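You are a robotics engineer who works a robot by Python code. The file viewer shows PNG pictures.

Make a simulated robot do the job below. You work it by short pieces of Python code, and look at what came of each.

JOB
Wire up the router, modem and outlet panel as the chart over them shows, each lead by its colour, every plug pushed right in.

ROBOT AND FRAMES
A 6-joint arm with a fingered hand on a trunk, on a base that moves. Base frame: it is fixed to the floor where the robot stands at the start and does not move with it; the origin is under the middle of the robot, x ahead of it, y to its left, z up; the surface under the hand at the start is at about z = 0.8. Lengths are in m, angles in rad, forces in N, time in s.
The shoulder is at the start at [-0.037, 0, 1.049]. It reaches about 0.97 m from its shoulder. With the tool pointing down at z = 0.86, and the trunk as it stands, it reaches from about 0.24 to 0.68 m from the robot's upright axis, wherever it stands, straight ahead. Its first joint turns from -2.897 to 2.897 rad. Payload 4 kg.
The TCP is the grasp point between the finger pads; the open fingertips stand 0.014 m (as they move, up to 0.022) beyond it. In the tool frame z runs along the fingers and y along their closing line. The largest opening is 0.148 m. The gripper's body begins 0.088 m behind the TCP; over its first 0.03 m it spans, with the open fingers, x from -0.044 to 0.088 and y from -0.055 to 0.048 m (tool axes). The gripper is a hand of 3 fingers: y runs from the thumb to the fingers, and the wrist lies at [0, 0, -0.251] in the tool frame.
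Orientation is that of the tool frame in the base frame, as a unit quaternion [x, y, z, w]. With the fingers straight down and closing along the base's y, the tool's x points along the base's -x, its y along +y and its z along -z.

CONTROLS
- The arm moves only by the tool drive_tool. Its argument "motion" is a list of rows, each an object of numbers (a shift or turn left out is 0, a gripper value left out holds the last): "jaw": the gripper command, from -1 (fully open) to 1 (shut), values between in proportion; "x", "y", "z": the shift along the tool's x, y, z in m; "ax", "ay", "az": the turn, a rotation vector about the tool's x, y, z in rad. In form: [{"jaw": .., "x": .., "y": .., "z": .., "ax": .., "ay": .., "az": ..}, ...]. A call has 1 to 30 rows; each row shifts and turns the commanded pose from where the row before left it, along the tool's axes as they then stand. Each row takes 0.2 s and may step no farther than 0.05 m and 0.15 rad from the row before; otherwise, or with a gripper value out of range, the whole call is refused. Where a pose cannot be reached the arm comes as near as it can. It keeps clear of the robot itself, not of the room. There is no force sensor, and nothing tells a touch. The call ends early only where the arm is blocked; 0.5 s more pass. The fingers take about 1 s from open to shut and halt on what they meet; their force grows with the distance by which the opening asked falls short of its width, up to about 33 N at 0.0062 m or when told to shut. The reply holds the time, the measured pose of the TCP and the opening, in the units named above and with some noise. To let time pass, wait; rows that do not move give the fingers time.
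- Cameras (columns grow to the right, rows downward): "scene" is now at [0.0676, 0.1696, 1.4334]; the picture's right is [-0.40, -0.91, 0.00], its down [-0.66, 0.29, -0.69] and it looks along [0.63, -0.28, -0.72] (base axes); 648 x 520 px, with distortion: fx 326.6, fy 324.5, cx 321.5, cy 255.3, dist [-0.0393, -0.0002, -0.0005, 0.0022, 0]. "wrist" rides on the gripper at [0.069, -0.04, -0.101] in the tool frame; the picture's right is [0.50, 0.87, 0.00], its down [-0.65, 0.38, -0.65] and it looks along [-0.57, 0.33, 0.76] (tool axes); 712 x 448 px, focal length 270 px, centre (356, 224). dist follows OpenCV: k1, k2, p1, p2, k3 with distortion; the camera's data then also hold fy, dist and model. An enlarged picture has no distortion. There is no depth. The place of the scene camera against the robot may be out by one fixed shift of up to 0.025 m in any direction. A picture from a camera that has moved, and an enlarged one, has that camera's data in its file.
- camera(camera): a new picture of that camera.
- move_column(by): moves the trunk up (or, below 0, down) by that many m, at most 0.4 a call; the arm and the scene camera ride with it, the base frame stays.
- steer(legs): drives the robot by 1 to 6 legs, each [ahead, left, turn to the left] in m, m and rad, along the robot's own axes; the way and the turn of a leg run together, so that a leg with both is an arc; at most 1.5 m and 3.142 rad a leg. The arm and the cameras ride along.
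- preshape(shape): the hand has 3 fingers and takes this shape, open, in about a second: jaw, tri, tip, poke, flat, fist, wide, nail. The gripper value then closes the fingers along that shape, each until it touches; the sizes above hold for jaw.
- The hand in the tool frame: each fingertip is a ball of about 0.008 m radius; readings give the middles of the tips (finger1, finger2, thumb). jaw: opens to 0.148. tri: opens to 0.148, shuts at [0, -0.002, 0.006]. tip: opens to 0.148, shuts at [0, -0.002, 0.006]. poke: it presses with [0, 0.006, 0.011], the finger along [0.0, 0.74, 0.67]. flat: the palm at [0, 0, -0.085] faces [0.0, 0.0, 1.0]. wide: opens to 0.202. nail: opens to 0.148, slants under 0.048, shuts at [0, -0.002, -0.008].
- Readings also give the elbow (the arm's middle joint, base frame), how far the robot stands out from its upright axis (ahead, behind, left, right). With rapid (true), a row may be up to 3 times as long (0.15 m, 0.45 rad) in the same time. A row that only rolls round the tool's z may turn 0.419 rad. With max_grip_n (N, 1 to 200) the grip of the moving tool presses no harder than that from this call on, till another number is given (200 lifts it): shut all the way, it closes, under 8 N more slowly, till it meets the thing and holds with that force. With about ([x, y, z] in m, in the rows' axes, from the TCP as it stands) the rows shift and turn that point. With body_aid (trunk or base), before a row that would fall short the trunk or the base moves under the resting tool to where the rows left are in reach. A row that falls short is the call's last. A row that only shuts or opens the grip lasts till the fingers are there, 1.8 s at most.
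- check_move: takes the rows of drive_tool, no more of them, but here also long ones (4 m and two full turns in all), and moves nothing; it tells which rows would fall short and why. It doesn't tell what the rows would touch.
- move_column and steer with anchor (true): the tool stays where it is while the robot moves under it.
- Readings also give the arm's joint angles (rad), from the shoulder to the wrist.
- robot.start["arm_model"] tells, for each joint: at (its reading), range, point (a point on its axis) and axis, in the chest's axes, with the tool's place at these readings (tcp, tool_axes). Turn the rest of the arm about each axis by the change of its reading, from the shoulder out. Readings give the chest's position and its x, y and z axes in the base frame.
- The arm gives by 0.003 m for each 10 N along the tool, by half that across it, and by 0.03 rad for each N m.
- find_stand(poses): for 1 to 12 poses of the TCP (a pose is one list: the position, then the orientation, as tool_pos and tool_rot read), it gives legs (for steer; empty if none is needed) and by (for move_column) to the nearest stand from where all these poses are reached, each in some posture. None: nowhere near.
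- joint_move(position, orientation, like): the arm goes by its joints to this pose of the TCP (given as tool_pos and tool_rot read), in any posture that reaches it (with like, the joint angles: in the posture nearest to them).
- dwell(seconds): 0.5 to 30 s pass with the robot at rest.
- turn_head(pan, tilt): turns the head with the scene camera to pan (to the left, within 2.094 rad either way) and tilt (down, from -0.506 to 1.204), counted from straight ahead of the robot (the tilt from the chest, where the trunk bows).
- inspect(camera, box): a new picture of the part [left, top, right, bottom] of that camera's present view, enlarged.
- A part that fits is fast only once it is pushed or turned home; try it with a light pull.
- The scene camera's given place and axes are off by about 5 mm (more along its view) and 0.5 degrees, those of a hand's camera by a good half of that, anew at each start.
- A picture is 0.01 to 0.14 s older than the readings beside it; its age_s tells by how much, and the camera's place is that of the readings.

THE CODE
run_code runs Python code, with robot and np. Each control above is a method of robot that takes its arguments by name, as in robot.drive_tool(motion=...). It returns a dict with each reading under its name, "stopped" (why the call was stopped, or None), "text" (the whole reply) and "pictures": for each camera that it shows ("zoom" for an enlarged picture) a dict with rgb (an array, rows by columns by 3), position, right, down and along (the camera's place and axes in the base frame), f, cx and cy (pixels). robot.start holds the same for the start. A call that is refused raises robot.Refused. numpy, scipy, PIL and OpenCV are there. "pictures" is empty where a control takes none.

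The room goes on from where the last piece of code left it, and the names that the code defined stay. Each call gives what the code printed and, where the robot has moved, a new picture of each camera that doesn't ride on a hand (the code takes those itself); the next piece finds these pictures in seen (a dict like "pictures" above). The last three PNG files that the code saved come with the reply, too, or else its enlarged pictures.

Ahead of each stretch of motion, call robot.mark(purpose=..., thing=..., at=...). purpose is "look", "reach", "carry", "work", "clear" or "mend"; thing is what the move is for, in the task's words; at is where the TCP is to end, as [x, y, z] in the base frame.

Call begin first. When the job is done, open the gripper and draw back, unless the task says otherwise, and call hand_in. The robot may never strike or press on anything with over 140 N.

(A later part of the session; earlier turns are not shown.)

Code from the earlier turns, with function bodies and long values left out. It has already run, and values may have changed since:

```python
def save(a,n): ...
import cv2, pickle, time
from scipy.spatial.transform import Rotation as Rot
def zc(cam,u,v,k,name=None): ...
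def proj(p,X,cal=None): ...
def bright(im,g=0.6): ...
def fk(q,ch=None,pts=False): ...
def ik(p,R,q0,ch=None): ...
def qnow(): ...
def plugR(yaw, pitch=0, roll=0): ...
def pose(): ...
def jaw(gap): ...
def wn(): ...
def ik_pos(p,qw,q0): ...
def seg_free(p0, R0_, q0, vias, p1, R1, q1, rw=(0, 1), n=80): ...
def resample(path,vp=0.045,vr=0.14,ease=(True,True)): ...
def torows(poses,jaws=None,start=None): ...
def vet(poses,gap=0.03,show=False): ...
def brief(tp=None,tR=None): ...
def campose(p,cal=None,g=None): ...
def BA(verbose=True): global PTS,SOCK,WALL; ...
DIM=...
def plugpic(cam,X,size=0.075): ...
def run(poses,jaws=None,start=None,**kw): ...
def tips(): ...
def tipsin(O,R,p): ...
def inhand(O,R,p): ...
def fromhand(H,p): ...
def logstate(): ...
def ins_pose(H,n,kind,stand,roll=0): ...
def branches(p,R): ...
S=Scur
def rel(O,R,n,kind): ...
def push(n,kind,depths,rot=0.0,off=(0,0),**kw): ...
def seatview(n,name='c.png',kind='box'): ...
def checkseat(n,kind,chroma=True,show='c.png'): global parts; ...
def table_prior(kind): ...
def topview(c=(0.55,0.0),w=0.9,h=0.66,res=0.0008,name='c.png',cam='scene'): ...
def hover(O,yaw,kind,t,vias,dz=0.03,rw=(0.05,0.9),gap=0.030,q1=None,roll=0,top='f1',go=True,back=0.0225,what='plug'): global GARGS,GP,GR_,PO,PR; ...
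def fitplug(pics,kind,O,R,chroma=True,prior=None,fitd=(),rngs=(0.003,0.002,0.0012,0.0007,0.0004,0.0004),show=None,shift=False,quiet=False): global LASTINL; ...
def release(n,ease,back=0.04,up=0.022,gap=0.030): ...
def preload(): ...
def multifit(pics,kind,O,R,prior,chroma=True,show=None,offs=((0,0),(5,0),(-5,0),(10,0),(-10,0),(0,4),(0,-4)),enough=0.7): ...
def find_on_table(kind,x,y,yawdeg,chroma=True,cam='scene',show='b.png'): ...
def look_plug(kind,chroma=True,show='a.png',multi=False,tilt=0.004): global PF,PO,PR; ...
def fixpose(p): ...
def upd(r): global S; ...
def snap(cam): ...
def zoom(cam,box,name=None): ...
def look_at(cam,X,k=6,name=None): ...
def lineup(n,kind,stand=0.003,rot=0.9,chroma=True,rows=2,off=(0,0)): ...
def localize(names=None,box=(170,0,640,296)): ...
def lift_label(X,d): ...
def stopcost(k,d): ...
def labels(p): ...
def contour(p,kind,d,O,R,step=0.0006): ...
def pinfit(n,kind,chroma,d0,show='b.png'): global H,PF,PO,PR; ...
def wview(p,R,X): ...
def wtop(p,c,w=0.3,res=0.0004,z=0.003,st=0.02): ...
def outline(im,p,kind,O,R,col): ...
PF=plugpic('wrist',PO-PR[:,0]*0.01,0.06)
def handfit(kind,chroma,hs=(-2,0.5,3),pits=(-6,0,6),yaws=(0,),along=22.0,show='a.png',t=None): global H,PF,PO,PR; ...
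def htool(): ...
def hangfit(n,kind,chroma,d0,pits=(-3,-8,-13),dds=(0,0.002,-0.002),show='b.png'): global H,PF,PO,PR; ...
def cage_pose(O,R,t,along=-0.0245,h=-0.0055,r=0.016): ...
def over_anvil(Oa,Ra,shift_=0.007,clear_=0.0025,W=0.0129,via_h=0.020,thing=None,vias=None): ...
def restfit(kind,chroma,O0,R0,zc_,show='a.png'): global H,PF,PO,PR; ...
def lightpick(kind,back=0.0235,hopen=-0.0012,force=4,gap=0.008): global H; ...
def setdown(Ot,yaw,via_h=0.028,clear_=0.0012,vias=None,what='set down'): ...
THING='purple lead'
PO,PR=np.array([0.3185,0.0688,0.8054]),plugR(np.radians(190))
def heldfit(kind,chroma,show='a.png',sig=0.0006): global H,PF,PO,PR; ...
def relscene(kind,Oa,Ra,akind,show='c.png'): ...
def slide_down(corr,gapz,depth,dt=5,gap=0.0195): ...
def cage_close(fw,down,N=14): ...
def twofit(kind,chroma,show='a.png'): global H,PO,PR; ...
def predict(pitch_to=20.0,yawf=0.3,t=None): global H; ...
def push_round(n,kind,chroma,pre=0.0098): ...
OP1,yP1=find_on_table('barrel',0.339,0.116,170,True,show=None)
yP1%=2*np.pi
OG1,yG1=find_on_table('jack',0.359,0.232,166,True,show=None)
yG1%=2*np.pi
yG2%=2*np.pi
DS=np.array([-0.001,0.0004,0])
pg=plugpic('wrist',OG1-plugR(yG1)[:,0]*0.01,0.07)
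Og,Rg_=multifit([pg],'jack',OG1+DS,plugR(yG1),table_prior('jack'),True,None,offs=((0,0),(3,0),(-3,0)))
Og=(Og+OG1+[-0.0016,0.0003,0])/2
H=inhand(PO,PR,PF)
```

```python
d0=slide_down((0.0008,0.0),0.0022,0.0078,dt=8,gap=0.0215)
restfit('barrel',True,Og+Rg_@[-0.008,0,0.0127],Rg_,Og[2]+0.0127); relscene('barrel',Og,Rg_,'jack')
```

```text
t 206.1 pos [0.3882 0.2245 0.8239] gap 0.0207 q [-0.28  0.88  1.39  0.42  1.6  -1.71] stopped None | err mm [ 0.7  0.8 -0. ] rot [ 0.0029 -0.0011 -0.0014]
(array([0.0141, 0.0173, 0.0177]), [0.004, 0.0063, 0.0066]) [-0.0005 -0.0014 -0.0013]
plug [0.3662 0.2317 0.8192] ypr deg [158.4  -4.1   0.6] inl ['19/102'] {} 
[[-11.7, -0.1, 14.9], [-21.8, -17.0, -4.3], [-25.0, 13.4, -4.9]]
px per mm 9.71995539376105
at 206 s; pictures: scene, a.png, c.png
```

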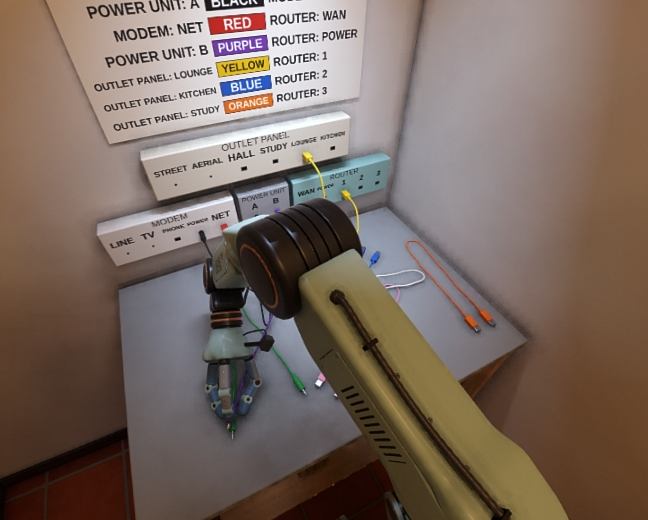

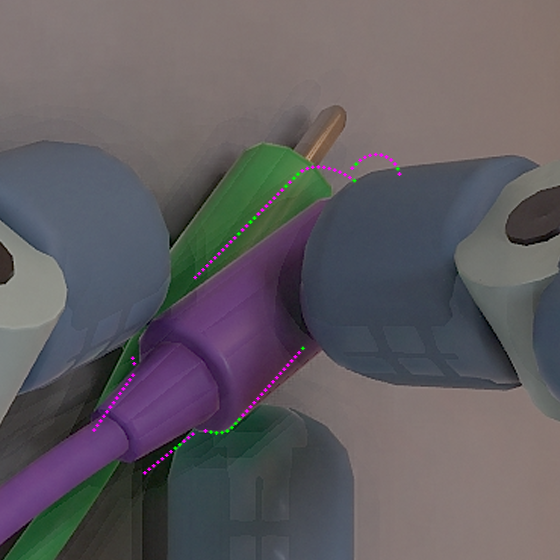

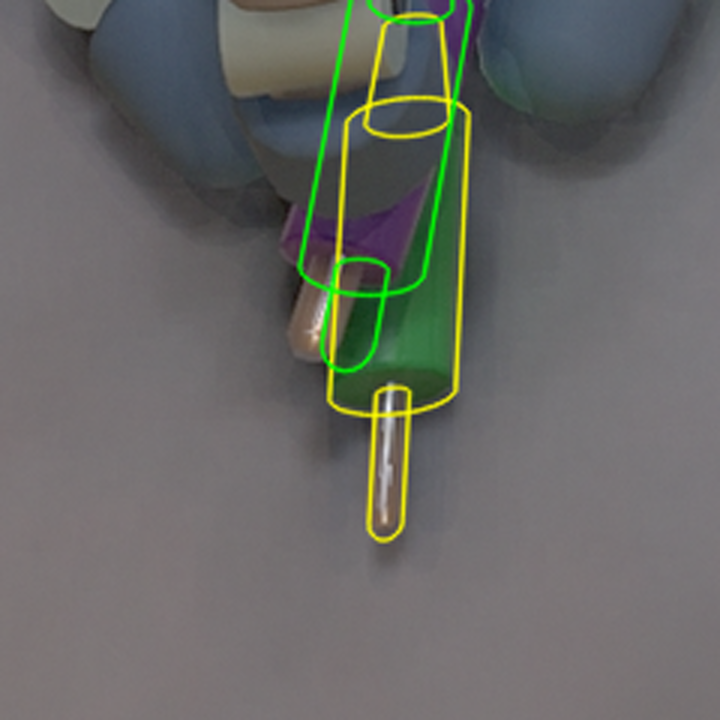

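```python
Rq=Rg_@plugR(np.radians(-17)); Oq=Og+Rg_@[-0.030,0.002,0.0127]+Rq[:,0]*0.022
restfit('barrel',True,Oq,Rq,Og[2]+0.0125); relscene('barrel',Og,Rg_,'jack')
```

```text
plug [0.3678 0.2358 0.8177] ypr deg [148.    1.5  -0. ] inl ['72/79'] {} 
[[-13.6, 1.7, 15.1], [-18.7, -16.3, -5.0], [-27.3, 13.0, -5.7]]
px per mm 9.71995539376105
at 206 s; pictures: a.png, c.png
```

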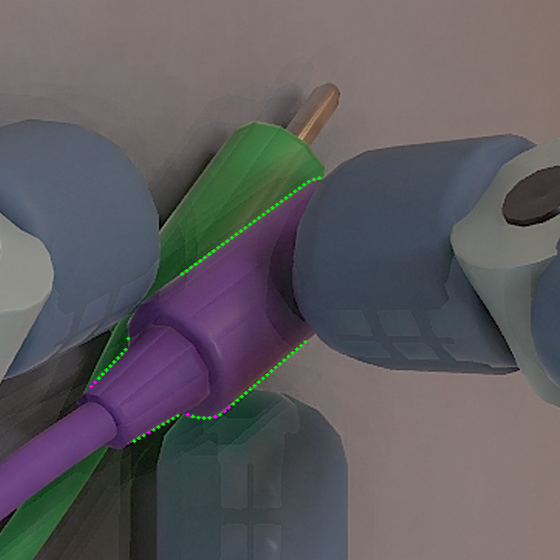

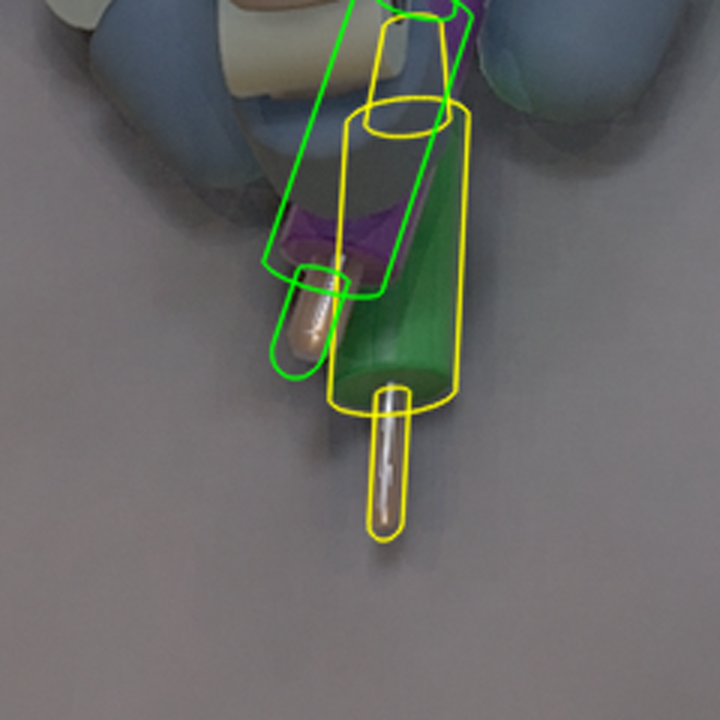

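```python
def turn_close(dyaw=0,d=(0,0,0),N=14):
    p,R=pose(); Pm=p+R@np.mean(S['fingertips'][1:],0); dR=Rot.from_rotvec([0,0,np.radians(dyaw)]).as_matrix()
    rows=(torows([(Pm+np.array(d)+dR@(p-Pm),dR@R)]) if dyaw or np.any(d) else [])+[{'jaw':jaw(0.004)},{}]
    upd(robot.drive_tool(motion=rows,max_grip_n=N)); brief(); print(tips(),preload())
turn_close(-8)
handfit('barrel',True,hs=(-5.5,),pits=(2,10),yaws=(-14,-6,3),along=23); print(htool())
z=plugpic('scene',Og,0.08); save(bright(z['rgb']),'c.png')
```

```text
t 208.0 pos [0.3881 0.2224 0.8231] gap 0.0132 q [-0.24  0.85  1.47  0.5   1.52 -1.68] stopped None
(array([0.0149, 0.0107, 0.011 ]), [0.0057, 0.0052, 0.004]) [-0.0006  0.0011 -0.0002]
plug [0.3688 0.2357 0.8161] ypr deg [148.1  16.7  -0.1] inl ['51/56'] {} 
tips in plug [[-14.5, 1.9, 12.2], [-19.5, -8.9, -7.5], [-23.1, 8.9, -7.5]] in-hand ypr [-8.3 17.4 -0.6]
[-20.23  -0.15  -8.78]
at 208 s; pictures: scene, a.png, c.png
```

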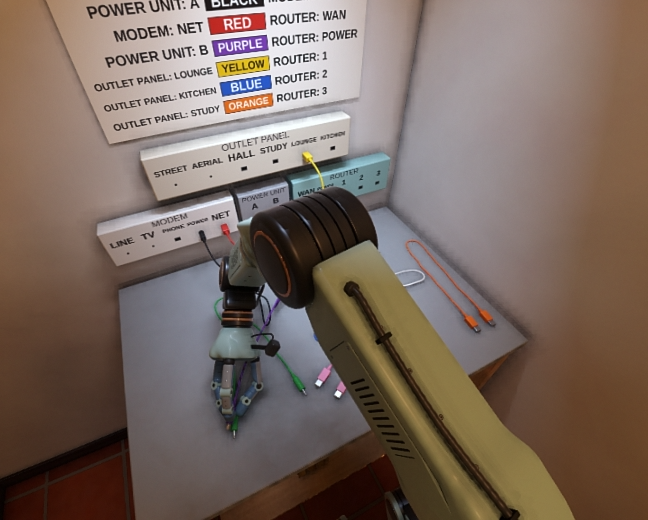

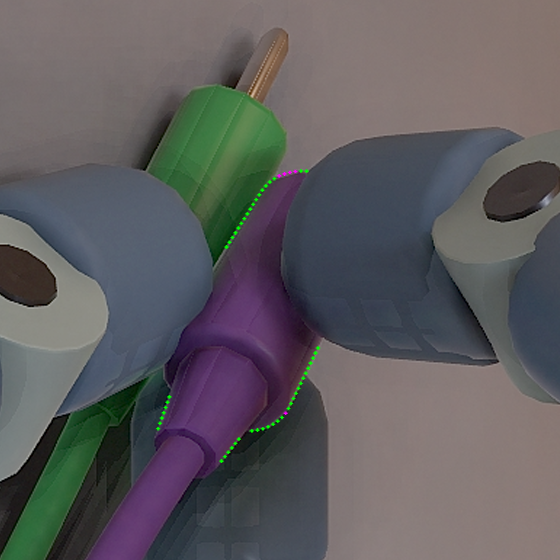

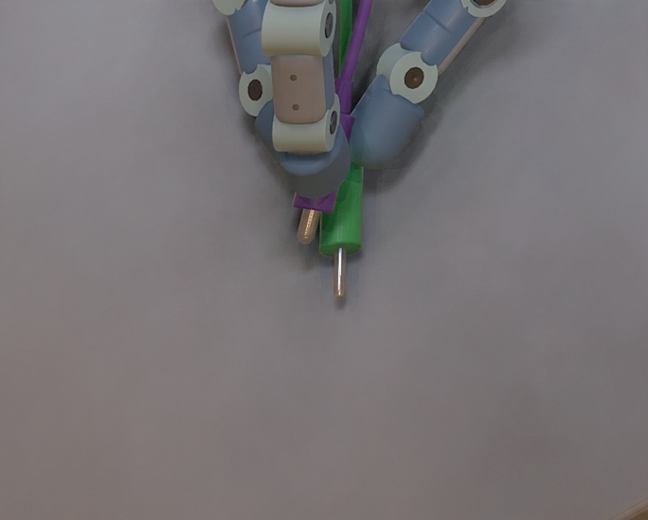

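```python
z=zc('scene',330,205,4); im=bright(z['rgb']).copy()
for n in ('RPOW','WAN','R1','LOUNGE'):
    for dx in (0,0.05,0.1):
        u=proj(z,SOCK[n]-wn()*dx); cv2.circle(im,tuple(int(v) for v in u),3,(255,0,0),-1)
save(im,'a.png')
predict(); p,R=pose()
vias=[p+[0.004,0,0.04],np.array([0.47,0.14,1.02]),np.array([0.58,-0.02,1.15]),np.array([0.655,-0.16,1.10]),np.array([0.655,-0.165,0.98])]
ip,iR=ins_pose(H,'RPOW','barrel',0.10); B_=branches(ip,iR); print([np.round(b,2) for b in B_],ip)
```

```text
t_eff 73.4 -> 81.4
[array([ 0.39,  0.65,  2.  , -0.53, -1.17,  1.25]), array([ 0.39,  0.65,  2.  ,  2.61,  1.17, -1.89])] [ 0.6741 -0.1501  0.924 ]
at 208 s; pictures: a.png
```

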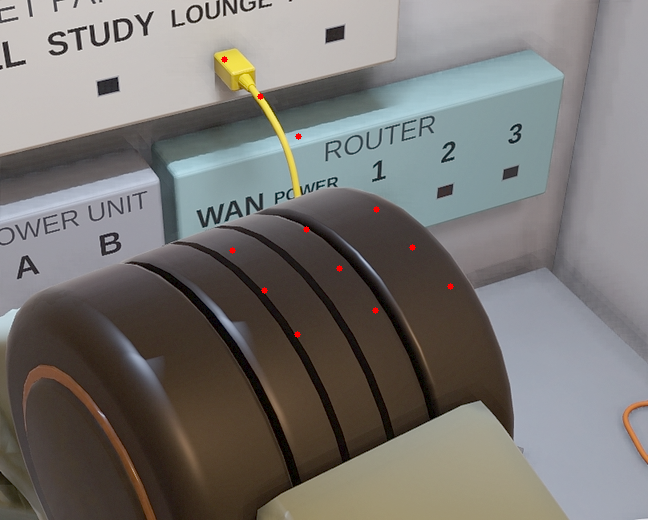

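```python
def carry2(n,kind,vias,stand=0.012,branch=-1,rw=(0.05,0.7),go=True,q_mid=None):
    """like carry, but the tool keeps its end attitude over the last stretch (from via index q_mid)"""
    ip,iR=ins_pose(H,n,kind,stand); q0=qnow(); qe=[q for q in branches(ip,iR) if np.sign(q[4])==branch][0]
    W=np.array([pose()[0]]+list(vias)+[ip]); d=np.r_[0,np.cumsum(np.linalg.norm(np.diff(W,axis=0),axis=1)**0.8)]; d/=d[-1]; sm=d[q_mid+1]
    qm,e=ik(W[q_mid+1],iR,qe); path=seg_free(*pose(),q0,list(vias),ip,fk(ik_pos(ip,qm[3:],qe)[0])[1],np.r_[qe[:3],qm[3:]],rw=(rw[0],sm),n=100)
    out=[]
    for (p,R),s in zip(path,np.linspace(0,1,101)):
        f=np.clip((s-(sm-0.08))/0.08,0,1); out.append((p,R@Rot.from_rotvec(Rot.from_matrix(R.T@iR).as_rotvec()*f).as_matrix()))
    poses=resample(out); q=vet(poses,0.014)
    if np.abs(q-qe).max()>0.1: print('BRANCH MISMATCH',qe); return poses
    if go: robot.mark(purpose='carry',thing=THING+' to '+n,at=ip.tolist()); run(poses); logstate(); print(tips())
    return poses
vias=[p+[0.004,0,0.04],np.array([0.46,0.15,1.02]),np.array([0.57,0.01,1.15]),np.array([0.69,-0.14,1.17]),np.array([0.738,-0.172,1.08]),np.array([0.745,-0.158,0.97])]
poses=carry2('RPOW','barrel',vias,stand=0.012,go=False,q_mid=3)
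print(np.array([np.r_[a,(b@H[1])[:,0]] for a,b in poses]).round(2))
```

```text
rows 34 maxdq 0.27 ikerr 0.0000 limit 0.38 q_end [ 0.32  0.76  1.7  -0.51 -0.98  1.33] {'table': (0.022, 'tip', 0), 'wall': (0.076, 'tip', 33), 'right': (0.151, 'wrist', 29), 'low': (0.031, 'tip', 33), 'up': (0.053, 'tip', 30)}
[[ 0.39  0.22  0.84 -0.81  0.4  -0.43]
 [ 0.39  0.22  0.87 -0.78  0.4  -0.48]
 [ 0.4   0.22  0.89 -0.71  0.39 -0.58]
 [ 0.41  0.21  0.91 -0.63  0.39 -0.68]
 [ 0.41  0.2   0.93 -0.53  0.38 -0.75]
 [ 0.42  0.19  0.95 -0.43  0.38 -0.82]
 [ 0.43  0.18  0.97 -0.32  0.37 -0.87]
 [ 0.44  0.17  0.98 -0.2   0.36 -0.91]
 [ 0.45  0.16  1.   -0.09  0.35 -0.93]
 [ 0.46  0.15  1.01  0.03  0.34 -0.94]
 [ 0.46  0.14  1.03  0.15  0.32 -0.93]
 [ 0.47  0.13  1.04  0.26  0.31 -0.92]
 [ 0.48  0.12  1.06  0.37  0.29 -0.88]
 [ 0.49  0.11  1.07  0.47  0.28 -0.84]
 [ 0.5   0.1   1.08  0.56  0.26 -0.78]
 [ 0.51  0.09  1.1   0.65  0.23 -0.72]
 [ 0.52  0.07  1.11  0.73  0.21 -0.65]
 [ 0.53  0.06  1.12  0.79  0.19 -0.58]
 [ 0.54  0.04  1.13  0.85  0.16 -0.5 ]
 [ 0.56  0.03  1.14  0.89  0.13 -0.43]
 [ 0.57  0.01  1.15  0.93  0.11 -0.36]
 [ 0.59 -0.01  1.15  0.95  0.09 -0.29]
 [ 0.6  -0.03  1.16  0.97  0.07 -0.22]
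 [ 0.62 -0.06  1.16  0.99  0.05 -0.16]
 [ 0.65 -0.09  1.17  0.99  0.04 -0.1 ]
 [ 0.66 -0.11  1.17  1.    0.05 -0.04]
 [ 0.69 -0.14  1.17  1.    0.06 -0.  ]
 [ 0.72 -0.16  1.14  1.    0.06 -0.  ]
 [ 0.73 -0.17  1.1   1.    0.06 -0.  ]
 [ 0.74 -0.17  1.05  1.    0.06 -0.  ]
 [ 0.74 -0.17  1.01  1.    0.06 -0.  ]
 [ 0.75 -0.16  0.97  1.    0.06 -0.  ]
 [ 0.76 -0.15  0.94  1.    0.06 -0.  ]
 [ 0.76 -0.14  0.92  1.    0.06 -0.  ]]
at 208 s; pictures: none, as the robot has not moved
```

```python
poses=carry2('RPOW','barrel',vias,stand=0.012,q_mid=3)
localize(); handfit('barrel',True,hs=(-6.5,),pits=(18,25,31),yaws=(-3,),along=20.5); print(htool()); rel(PO,PR,'RPOW','barrel')
save(bright(snap('wrist')['rgb']),'b.png')
```

```text
rows 34 maxdq 0.27 ikerr 0.0000 limit 0.38 q_end [ 0.32  0.76  1.7  -0.51 -0.98  1.33] {'table': (0.022, 'tip', 0), 'wall': (0.076, 'tip', 33), 'right': (0.151, 'wrist', 29), 'low': (0.031, 'tip', 33), 'up': (0.053, 'tip', 30)}
t 216.0 pos [ 0.7621 -0.1411  0.9256] gap 0.013 q [ 0.32  0.75  1.71 -0.5  -0.99  1.32] stopped None | err mm [0.1 3.9 1.6] rot [-0.0035 -0.0048  0.0047]
reading-cam base [ 1.9 -1.4 -0.3] tool [-0.9  1.3  1.8] rot [-1.5 -0.5  0.1]
(array([0.0132, 0.011 , 0.0103]), [0.0045, 0.0049, 0.005])
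loc ['R2', 'KITCHEN'] 5 [ 1.15 -0.61  0.11 -0.26  0.62 -0.25] rms mm 0.10
plug [ 0.7851 -0.1402  0.9269] ypr deg [0.  0.2 0.1] inl ['34/51'] {} 
tips in plug [[-17.7, 2.2, 11.4], [-19.1, -8.6, -8.6], [-20.6, 8.7, -7.4]] in-hand ypr [-6.5 25.7 -1.5]
[-18.89   0.12  -8.67]
tip vs RPOW (in,left,up) mm [-13.58   2.74   2.03] ypr [-3.3  0.2  0.1]
at 216 s; pictures: scene, a.png, b.png
```

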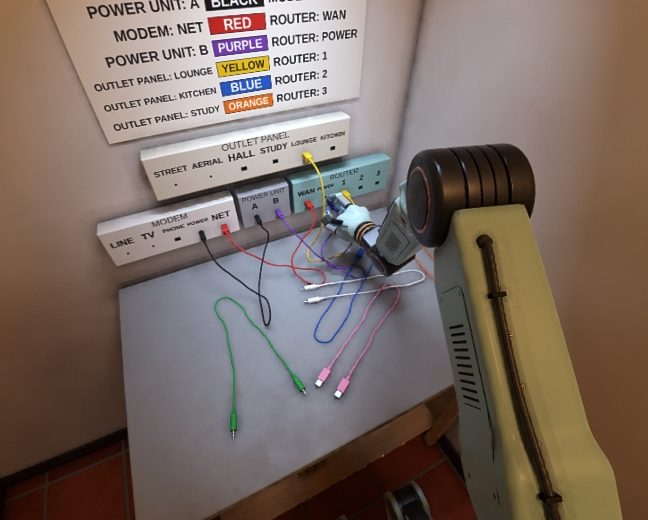

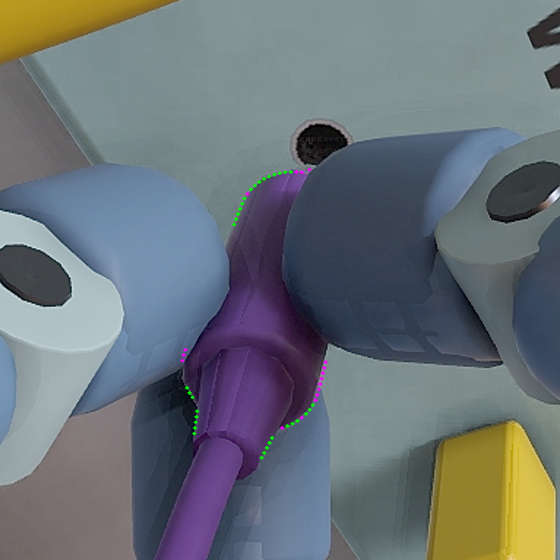

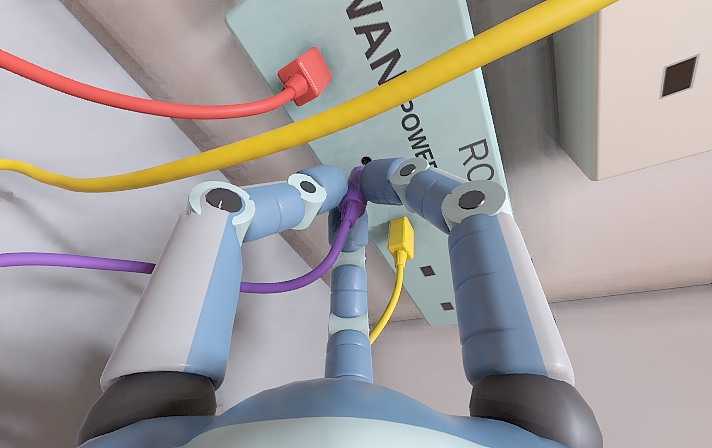

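```python
handfit('barrel',True,hs=(-7.5,),pits=(22,26,30),yaws=(-9,-5,-1),along=20); print(htool()); rel(PO,PR,'RPOW','barrel')
z=look_at('scene',PO,6); im=bright(z['rgb']).copy(); im2=im.copy(); outline(im2,z,'barrel',PO,PR,(0,255,0)); c=proj(z,PO).astype(int); u=proj(z,SOCK['RPOW']); cv2.circle(im2,tuple(int(v) for v in u),2,(255,0,0),-1)
save(cv2.resize(np.hstack([q[c[1]-70:c[1]+70,c[0]-70:c[0]+70] for q in(im,im2)]),None,fx=4,fy=4,interpolation=cv2.INTER_CUBIC),'c.png')
```

```text
plug [ 0.7859 -0.1404  0.9266] ypr deg [ 0.4 -0.2  2.6] inl ['43/49'] {} 
tips in plug [[-18.3, 3.1, 11.7], [-20.0, -8.5, -7.8], [-21.3, 8.8, -7.4]] in-hand ypr [-6.  25.3  1.2]
[-19.69   0.15  -8.28]
tip vs RPOW (in,left,up) mm [-12.84   2.51   1.82] ypr [-2.9 -0.2  2.6]
at 216 s; pictures: a.png, c.png
```

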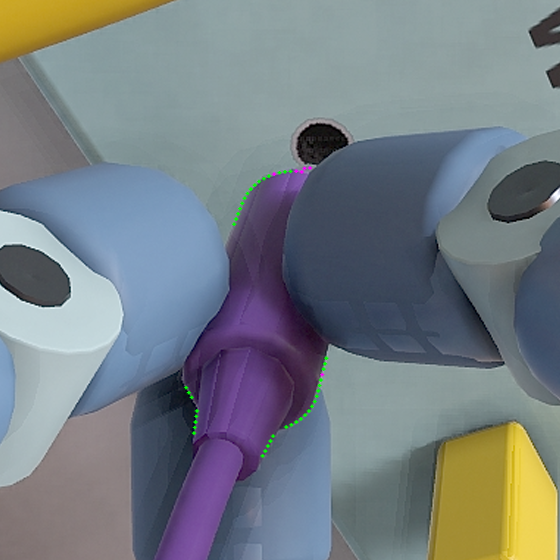

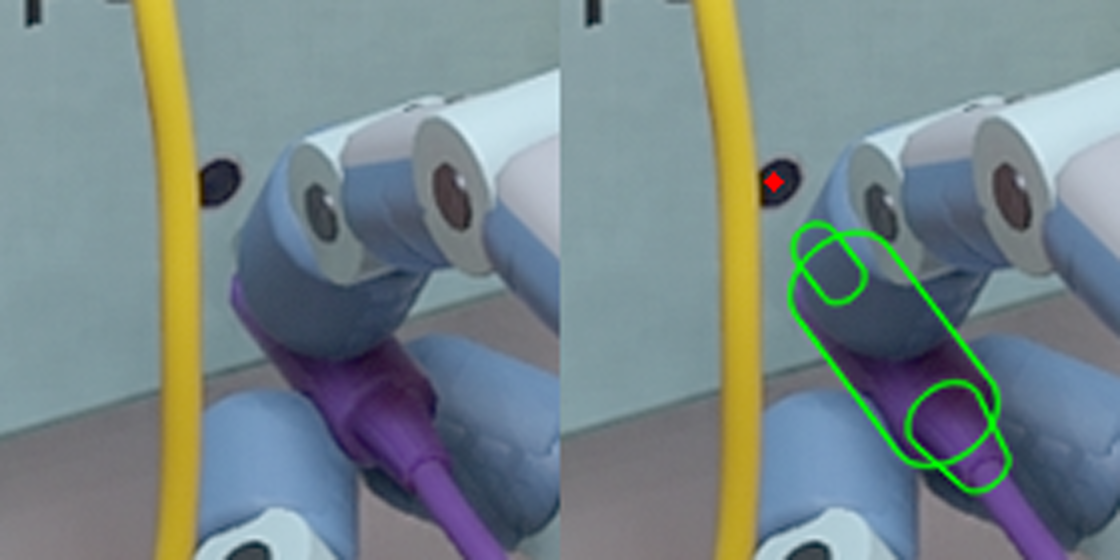

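```python
e=lineup('RPOW','barrel',stand=0.002,rot=1.0,chroma=True,rows=2)
```

```text
t 216.9 pos [ 0.773  -0.1457  0.9228] gap 0.0131 q [ 0.34  0.78  1.64 -0.6  -0.97  1.39] stopped None | err mm [ 0.7 -1.7 -1.5] rot [ 0.0014  0.0026 -0.0031]
(array([0.0132, 0.011 , 0.0103]), [0.0045, 0.0049, 0.005])
loc ['R2'] 4 [-0.24 -0.19  0.06  0.33  0.01 -0.01] rms mm 0.06
plug [ 0.7959 -0.1437  0.9245] ypr deg [2.9 0.7 2.8] inl ['38/49'] {} 
tip vs RPOW (in,left,up) mm [-2.97 -0.87 -0.51] ypr [-0.4  0.7  2.8]
[[-18.3, 3.1, 11.6], [-19.7, -8.6, -7.9], [-21.1, 8.7, -7.5]]
at 217 s; pictures: scene, a.png, c.png
```

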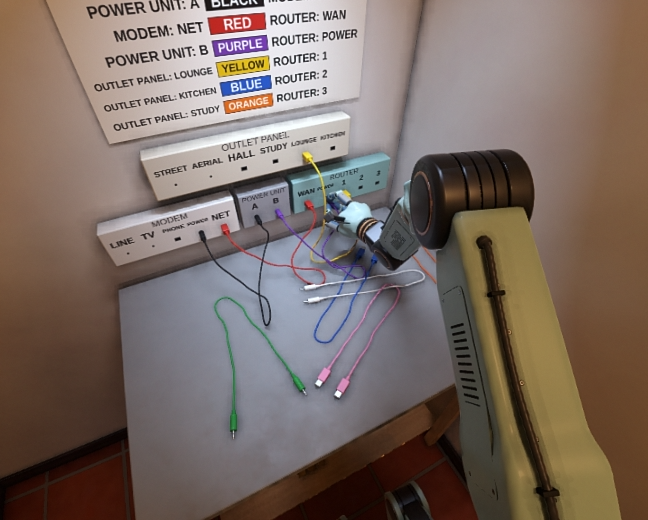

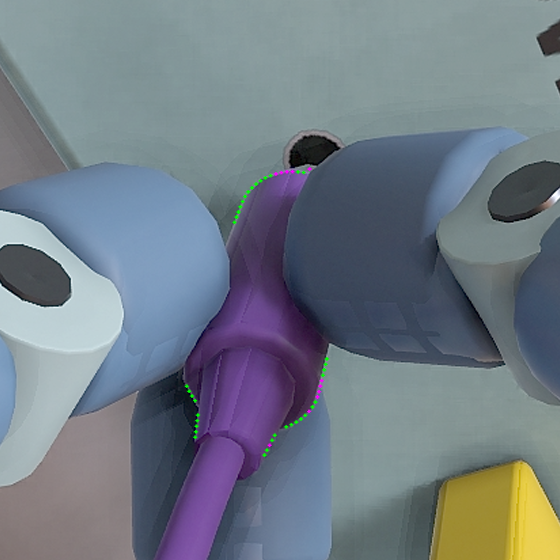

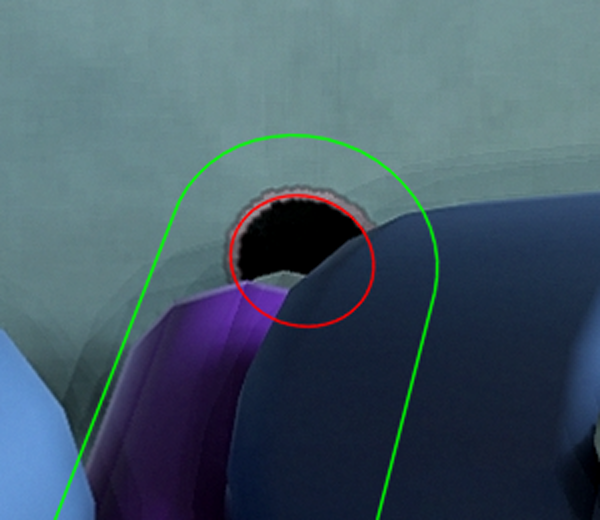

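```python
def push_round(n,kind,chroma,pre=0.0098):
    L=DIM[kind]['l']; push(n,kind,[-0.0005,0.002,L*0.6,L+0.003,L+pre],rot=0.3); print(tips(),'preload',preload()); localize(); e=hangfit(n,kind,chroma,0.0008,pits=(0,2.5,-2.5),dds=(0,0.002)); seatview(n,kind=kind); return e
push_round('RPOW','barrel',True)
```

```text
t 218.3 pos [ 0.7866 -0.1452  0.9245] gap 0.0134 q [ 0.33  0.81  1.57 -0.61 -0.93  1.41] stopped None | err mm [-7.4 -2.6  0. ] rot [-0.0037 -0.0008  0.002 ]
(array([0.0125, 0.0091, 0.0105]), [0.0039, 0.0034, 0.0053]) preload [ 0.0085  0.0003 -0.0002]
loc ['R2'] 2 [ 0.27 -0.39  0.83  0.74 -0.09 -0.05] rms mm 0.08
plug [ 0.8105 -0.142   0.9249] ypr deg [ 5.3 -1.1  0. ] inl ['33/37'] {} 
face mm [ 1.94 -0.01  0.04]
[[-17.2, 2.1, 12.4], [-20.6, -6.2, -7.0], [-19.3, 9.3, -5.5]]
tip vs RPOW (in,left,up) mm [11.73  0.32  0.23] ypr [ 1.9 -1.1  0. ]
at 218 s; pictures: scene, b.png, c.png
```

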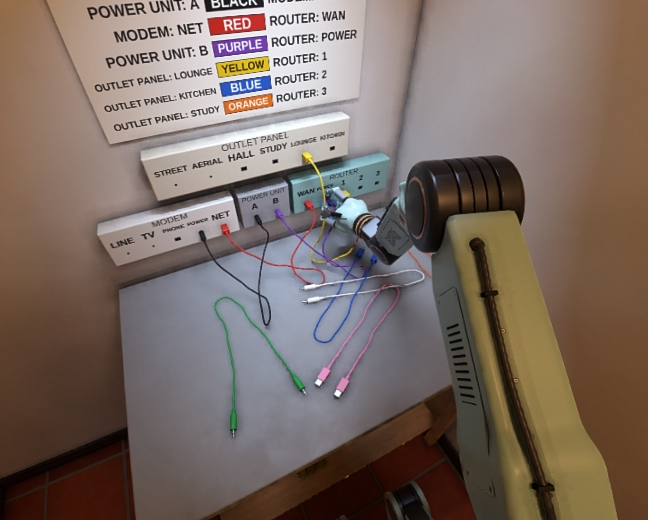

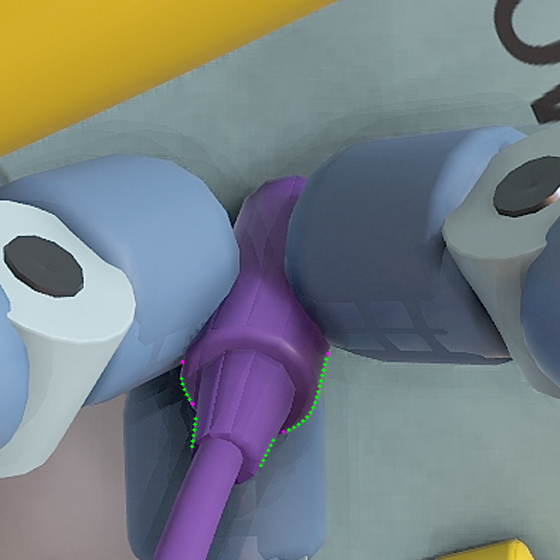

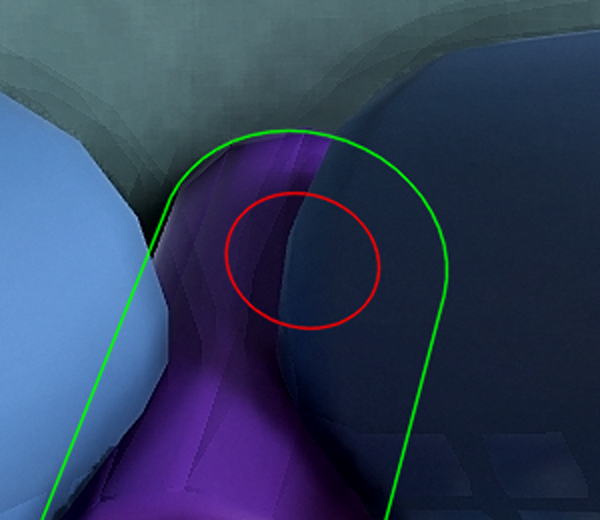

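```python
release('RPOW',0.0102,gap=0.026); checkseat('RPOW','barrel',True,show='b.png')
robot.mark(purpose='look',thing='chart, top lines',at=pose()[0].tolist())
r=upd(robot.turn_head(pan=-0.3,tilt=0.35)); s=snap('scene'); save(s['rgb'],'a.png')
z=zoom('scene',[90,40,450,330]); save(z['rgb'],'c.png')
```

```text
t 220.7 pos [ 0.7456 -0.1472  0.9458] gap 0.0263 q [ 0.36  0.7   1.75 -0.62 -1.    1.38] stopped None
(array([0.0205, 0.0218, 0.0217]), [0.0066, 0.0053, 0.0063])
loc ['R2', 'KITCHEN'] 6 [-0.41 -0.75  1.49 -0.4   0.27 -0.33] rms mm 0.08
plug [ 0.8096 -0.1421  0.925 ] ypr deg [3.4 0.4 0. ] inl ['46/51'] {} 
SEAT RPOW front face (in,left,up) mm [ 1.03 -0.05  0.15]
at 222 s; pictures: scene, b.png, a.png, c.png
```

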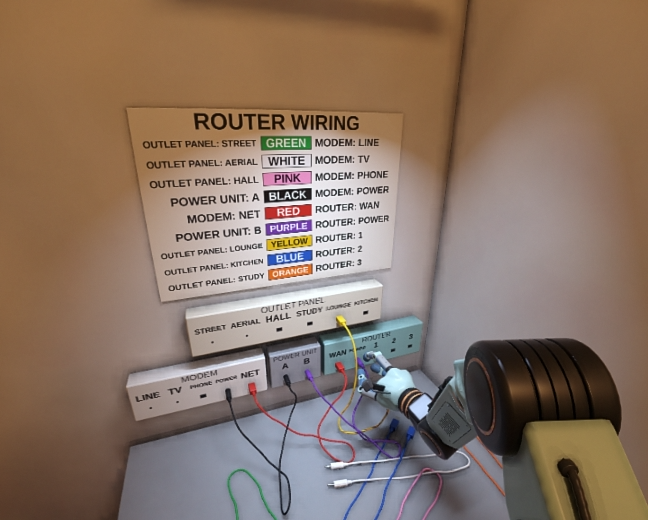

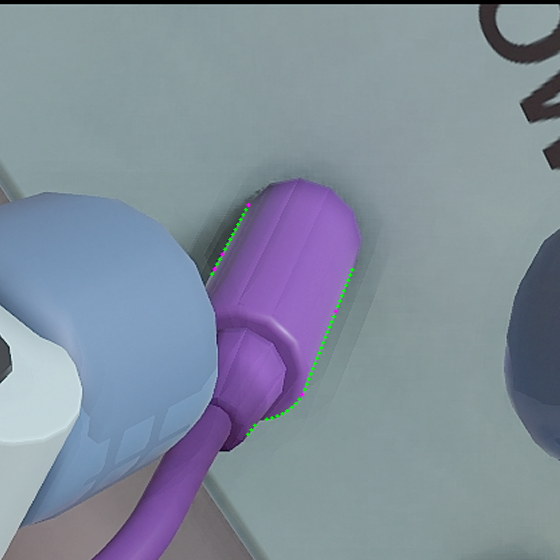

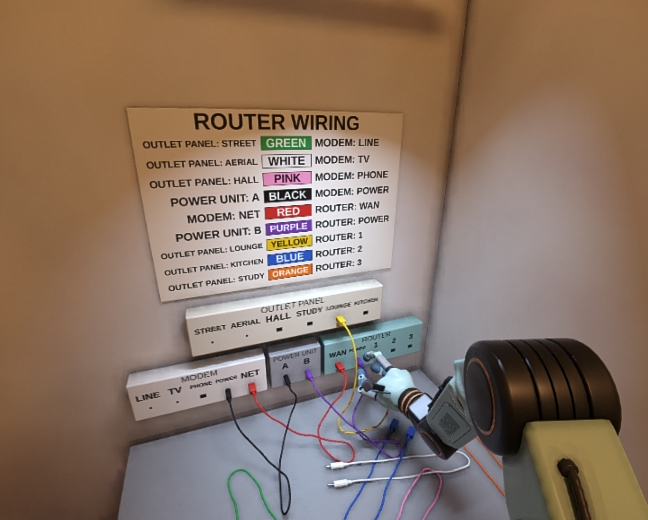

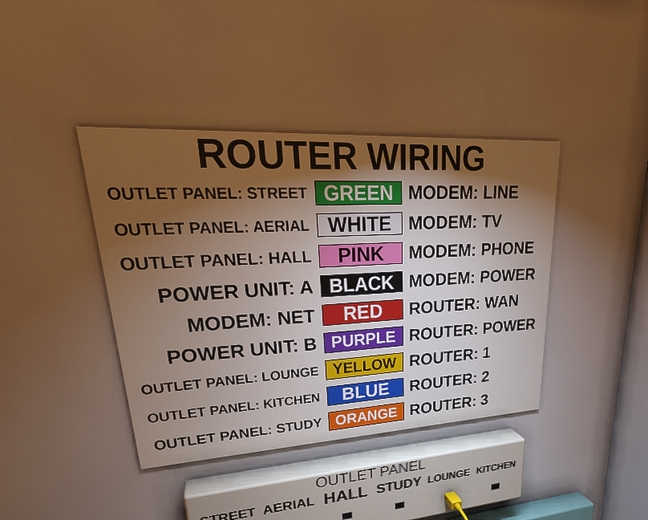

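```python
z=zoom('scene',[310,400,480,520]); save(bright(z['rgb'],0.8),'a.png')
robot.mark(purpose='look',thing='leads on the table',at=pose()[0].tolist())
upd(robot.turn_head(pan=-0.4,tilt=0.778))
topview((0.52,-0.02),0.80,0.56,0.0007,'c.png')
OG1,yG1=find_on_table('jack',0.359,0.232,163,True,show=None); yG1%=2*np.pi
OG2,yG2=find_on_table('jack',0.382,0.088,192,True,show=None); yG2%=2*np.pi
```

```text
plug [0.3585 0.2308 0.8054] ypr deg [166.2  -0.   -0. ] inl ['80/185'] {} 
plug [0.3815 0.0892 0.8054] ypr deg [-167.9    0.     0. ] inl ['68/163'] {}
at 223 s; pictures: scene, a.png, c.png
```

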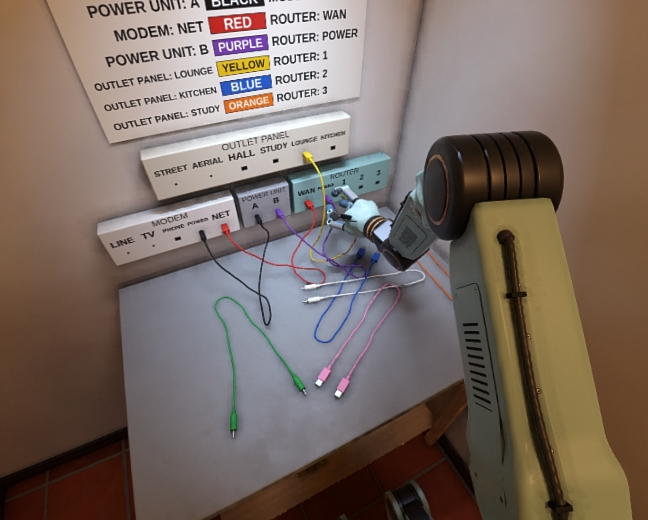

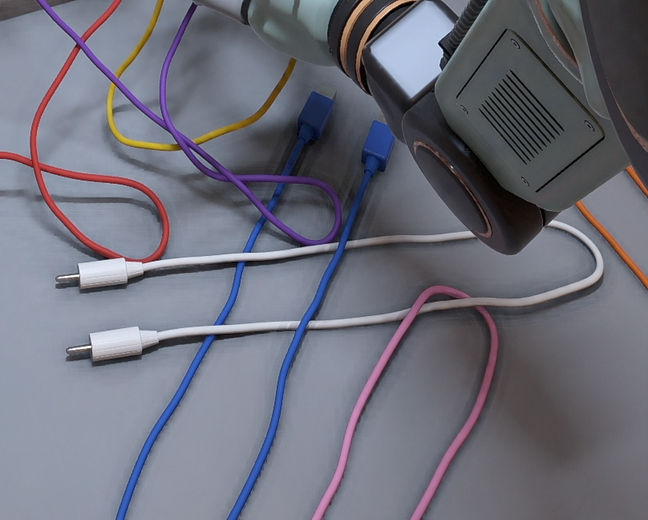

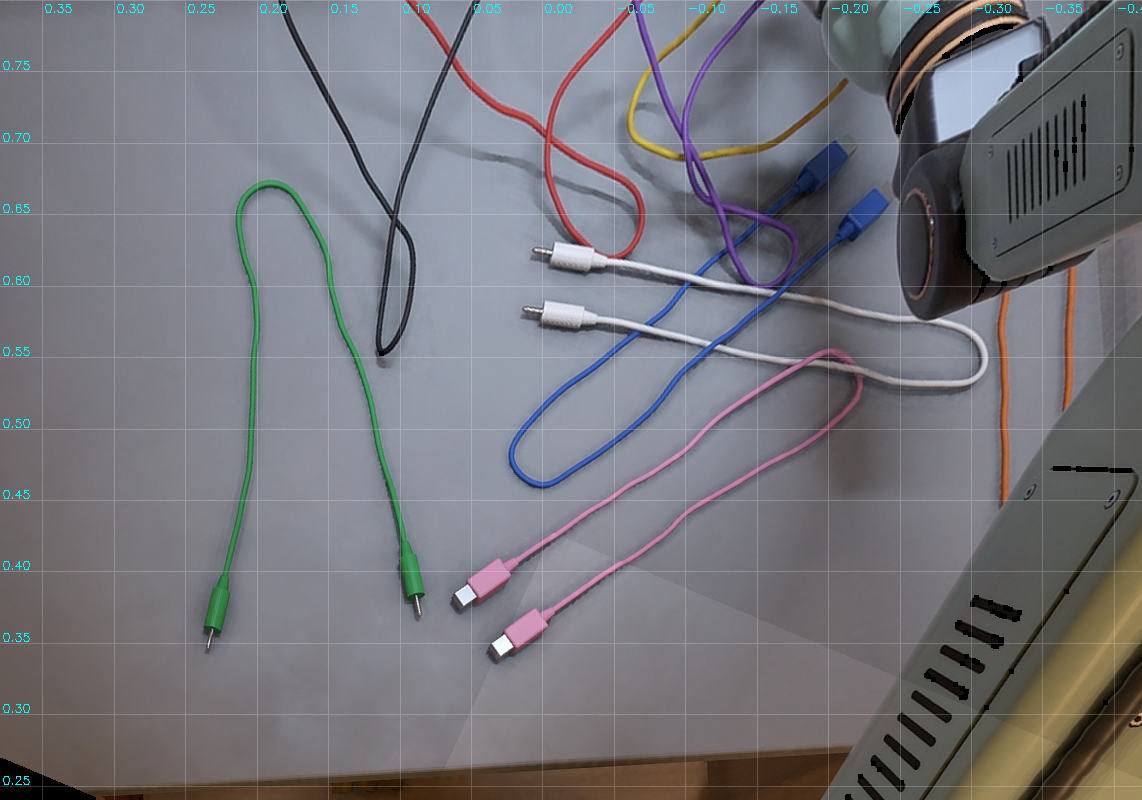

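```python
THING='green lead'
DS=np.array([-0.001,0.001,0])
poses=hover(OG1+DS,yG1,'jack',53,[np.array([0.66,-0.13,1.02]),np.array([0.55,0.02,1.03]),np.array([0.44,0.18,0.94])],dz=0.012,gap=0.026,back=0.0215,what='first plug')
look_plug('jack',True)
pg=plugpic('wrist',OG2-plugR(yG2)[:,0]*0.01,0.07); save(bright(snap('wrist')['rgb']),'b.png'); print(PO-OG1)
```

```text
rows 30 maxdq 0.15 ikerr 0.0000 limit 0.37 q_end [-0.31  0.81  1.46  0.39  1.53 -1.72] {'table': (0.011, 'tip', 29), 'wall': (0.101, 'tip', 0), 'right': (0.162, 'wrist', 0), 'low': (0.056, 'tip', 0), 'up': (0.078, 'tip', 0)}
t 229.8 pos [0.3758 0.2275 0.8311] gap 0.0263 q [-0.31  0.82  1.47  0.39  1.52 -1.72] stopped None | err mm [-2.4  0.8  0.4] rot [0.0001 0.0022 0.0025]
reading-cam base [-1.2  0.1  0.3] tool [0.9 0.3 0.8] rot [-0.5 -0.6  3.4]
plug [0.3572 0.2324 0.8055] ypr deg [166.4  -0.    0. ] inl ['126/142'] {} 
[[-2.8, -0.5, 37.8], [-23.4, -18.0, 12.6], [-22.0, 18.8, 12.6]]
[-0.0014  0.0016  0.    ]
at 230 s; pictures: scene, a.png, b.png
```

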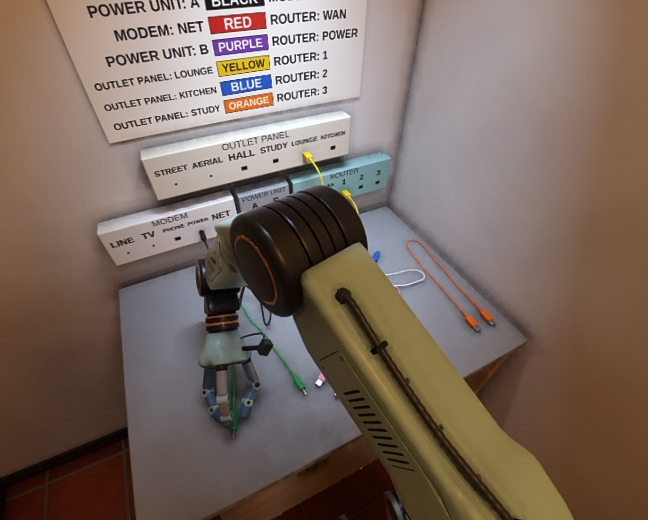

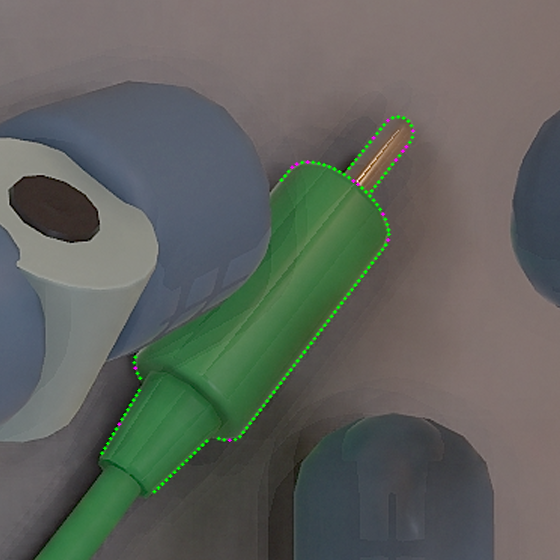

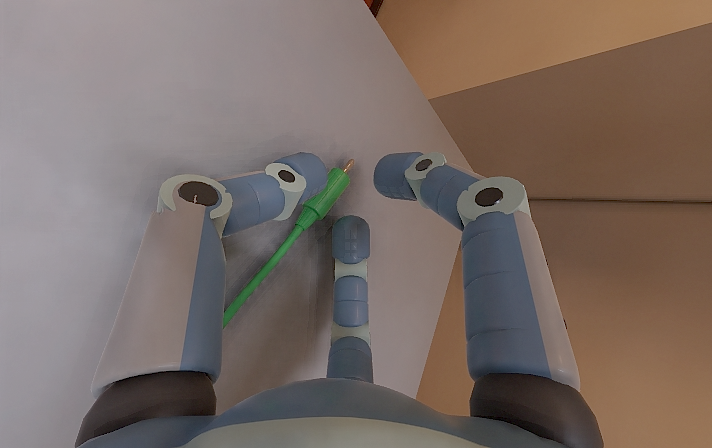

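```python
DS=np.array([-0.0014,0.0013,0]); Og,Rg_=OG2+DS,plugR(yG2)
def scenepic(X,size=0.07):
    z=plugpic('scene',X,size); z['position']=np.array(z['position'])+DS; return z
def heldfit2(kind,chroma,akind,show='a.png'):
    global PO,PR,PF,H
    O0,R0=fromhand(H,snap('wrist')); PF=plugpic('wrist',O0-R0[:,0]*0.012,0.066); zs=scenepic(O0)
    O,R=multifit([PF],kind,O0,R0,lambda O,R:[(O-O0)@R0[:,1]/0.0008],chroma,None,offs=((0,0),(2,0),(-2,0)))
    o_=campose(PF)[0]; d=(o_-O)/np.linalg.norm(o_-O); best=None
    for s in (0,0.002,-0.002,0.004):
        O1,R1,_=fitplug([PF,zs],kind,O+d*s,R,chroma=chroma,quiet=True,rngs=(0.001,0.0008,0.0006,0.0004))
        if best is None or LASTINL>best[0]: best=(LASTINL,O1,R1)
    PO,PR,_=fitplug([PF,zs],kind,best[1],best[2],chroma=chroma,show=show,rngs=(0.0006,0.0004)); H=inhand(PO,PR,PF)
    print(tipsin(PO,PR,PF).tolist(),htool(),'vs anvil',np.round((PO-Og)@Rg_*1000,1),np.round((PO-PR[:,0]*0.022-Og)@Rg_*1000,1))
    im=bright(zs['rgb']).copy(); outline(im,zs,akind,Og,Rg_,(255,255,0)); outline(im,zs,kind,PO,PR,(0,255,0))
    c=proj(zs,PO).astype(int); save(cv2.resize(im[c[1]-120:c[1]+120,c[0]-120:c[0]+120],None,fx=3,fy=3,interpolation=cv2.INTER_CUBIC),'c.png')
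lightpick('jack',back=0.022,force=3.5,gap=0.0085); look_plug('jack',True,tilt=0.02); H=inhand(PO,PR,PF); print(htool())
if LASTINL>15:
    over_anvil(Og,Rg_,shift_=0.008,clear_=0.0025,via_h=0.022)
    heldfit2('jack',True,'jack')
```

```text
t 231.3 pos [0.377  0.2274 0.8169] gap 0.0151 q [-0.31  0.84  1.46  0.39  1.51 -1.72] stopped None | err mm [-1.1  0.   1. ] rot [-0.0008 -0.0001 -0.004 ]
(array([0.0126, 0.0148, 0.0129]), [0.0053, 0.0053, 0.0052])
plug [0.3582 0.2324 0.8054] ypr deg [167.9  -0.2  -0. ] inl ['54/87'] {} 
[[-9.7, 2.4, 18.0], [-21.2, -12.3, 3.4], [-21.0, 12.6, 2.9]]
[-20.96   1.46   2.1 ]
rows 7 maxdq 0.10 ikerr 0.0000 limit 0.34 q_end [-0.22  0.85  1.37  0.    1.67 -2.04] {'table': (0.009, 'tip', 0), 'wall': (0.167, 'wrist', 6), 'right': (0.413, 'cam', 6), 'low': (0.122, 'wrist', 6), 'up': (0.129, 'wrist', 6)}
t 233.1 pos [0.4076 0.0942 0.8322] gap 0.0135 q [-0.22  0.84  1.38 -0.    1.66 -2.04] stopped None | err mm [-1.7 -1.   0.1] rot [-0.0043 -0.0015  0.0071]
(array([0.0085, 0.0143, 0.0129]), [0.0034, 0.005, 0.0052])
plug [0.3855 0.0924 0.8178] ypr deg [-168.2   -0.6    0.3] inl ['67/80'] {} 
plug [0.3865 0.0921 0.8186] ypr deg [-169.4    1.     0.3] inl ['59/87', '28/88'] {} 
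[[-14.7, 1.1, 16.7], [-21.7, -12.0, 4.4], [-22.1, 12.3, 3.6]] [-21.69   1.18   2.76] vs anvil [-6.5 -0.2 13.2] [-28.5   0.3  13.5]
at 233 s; pictures: scene, a.png, c.png
```

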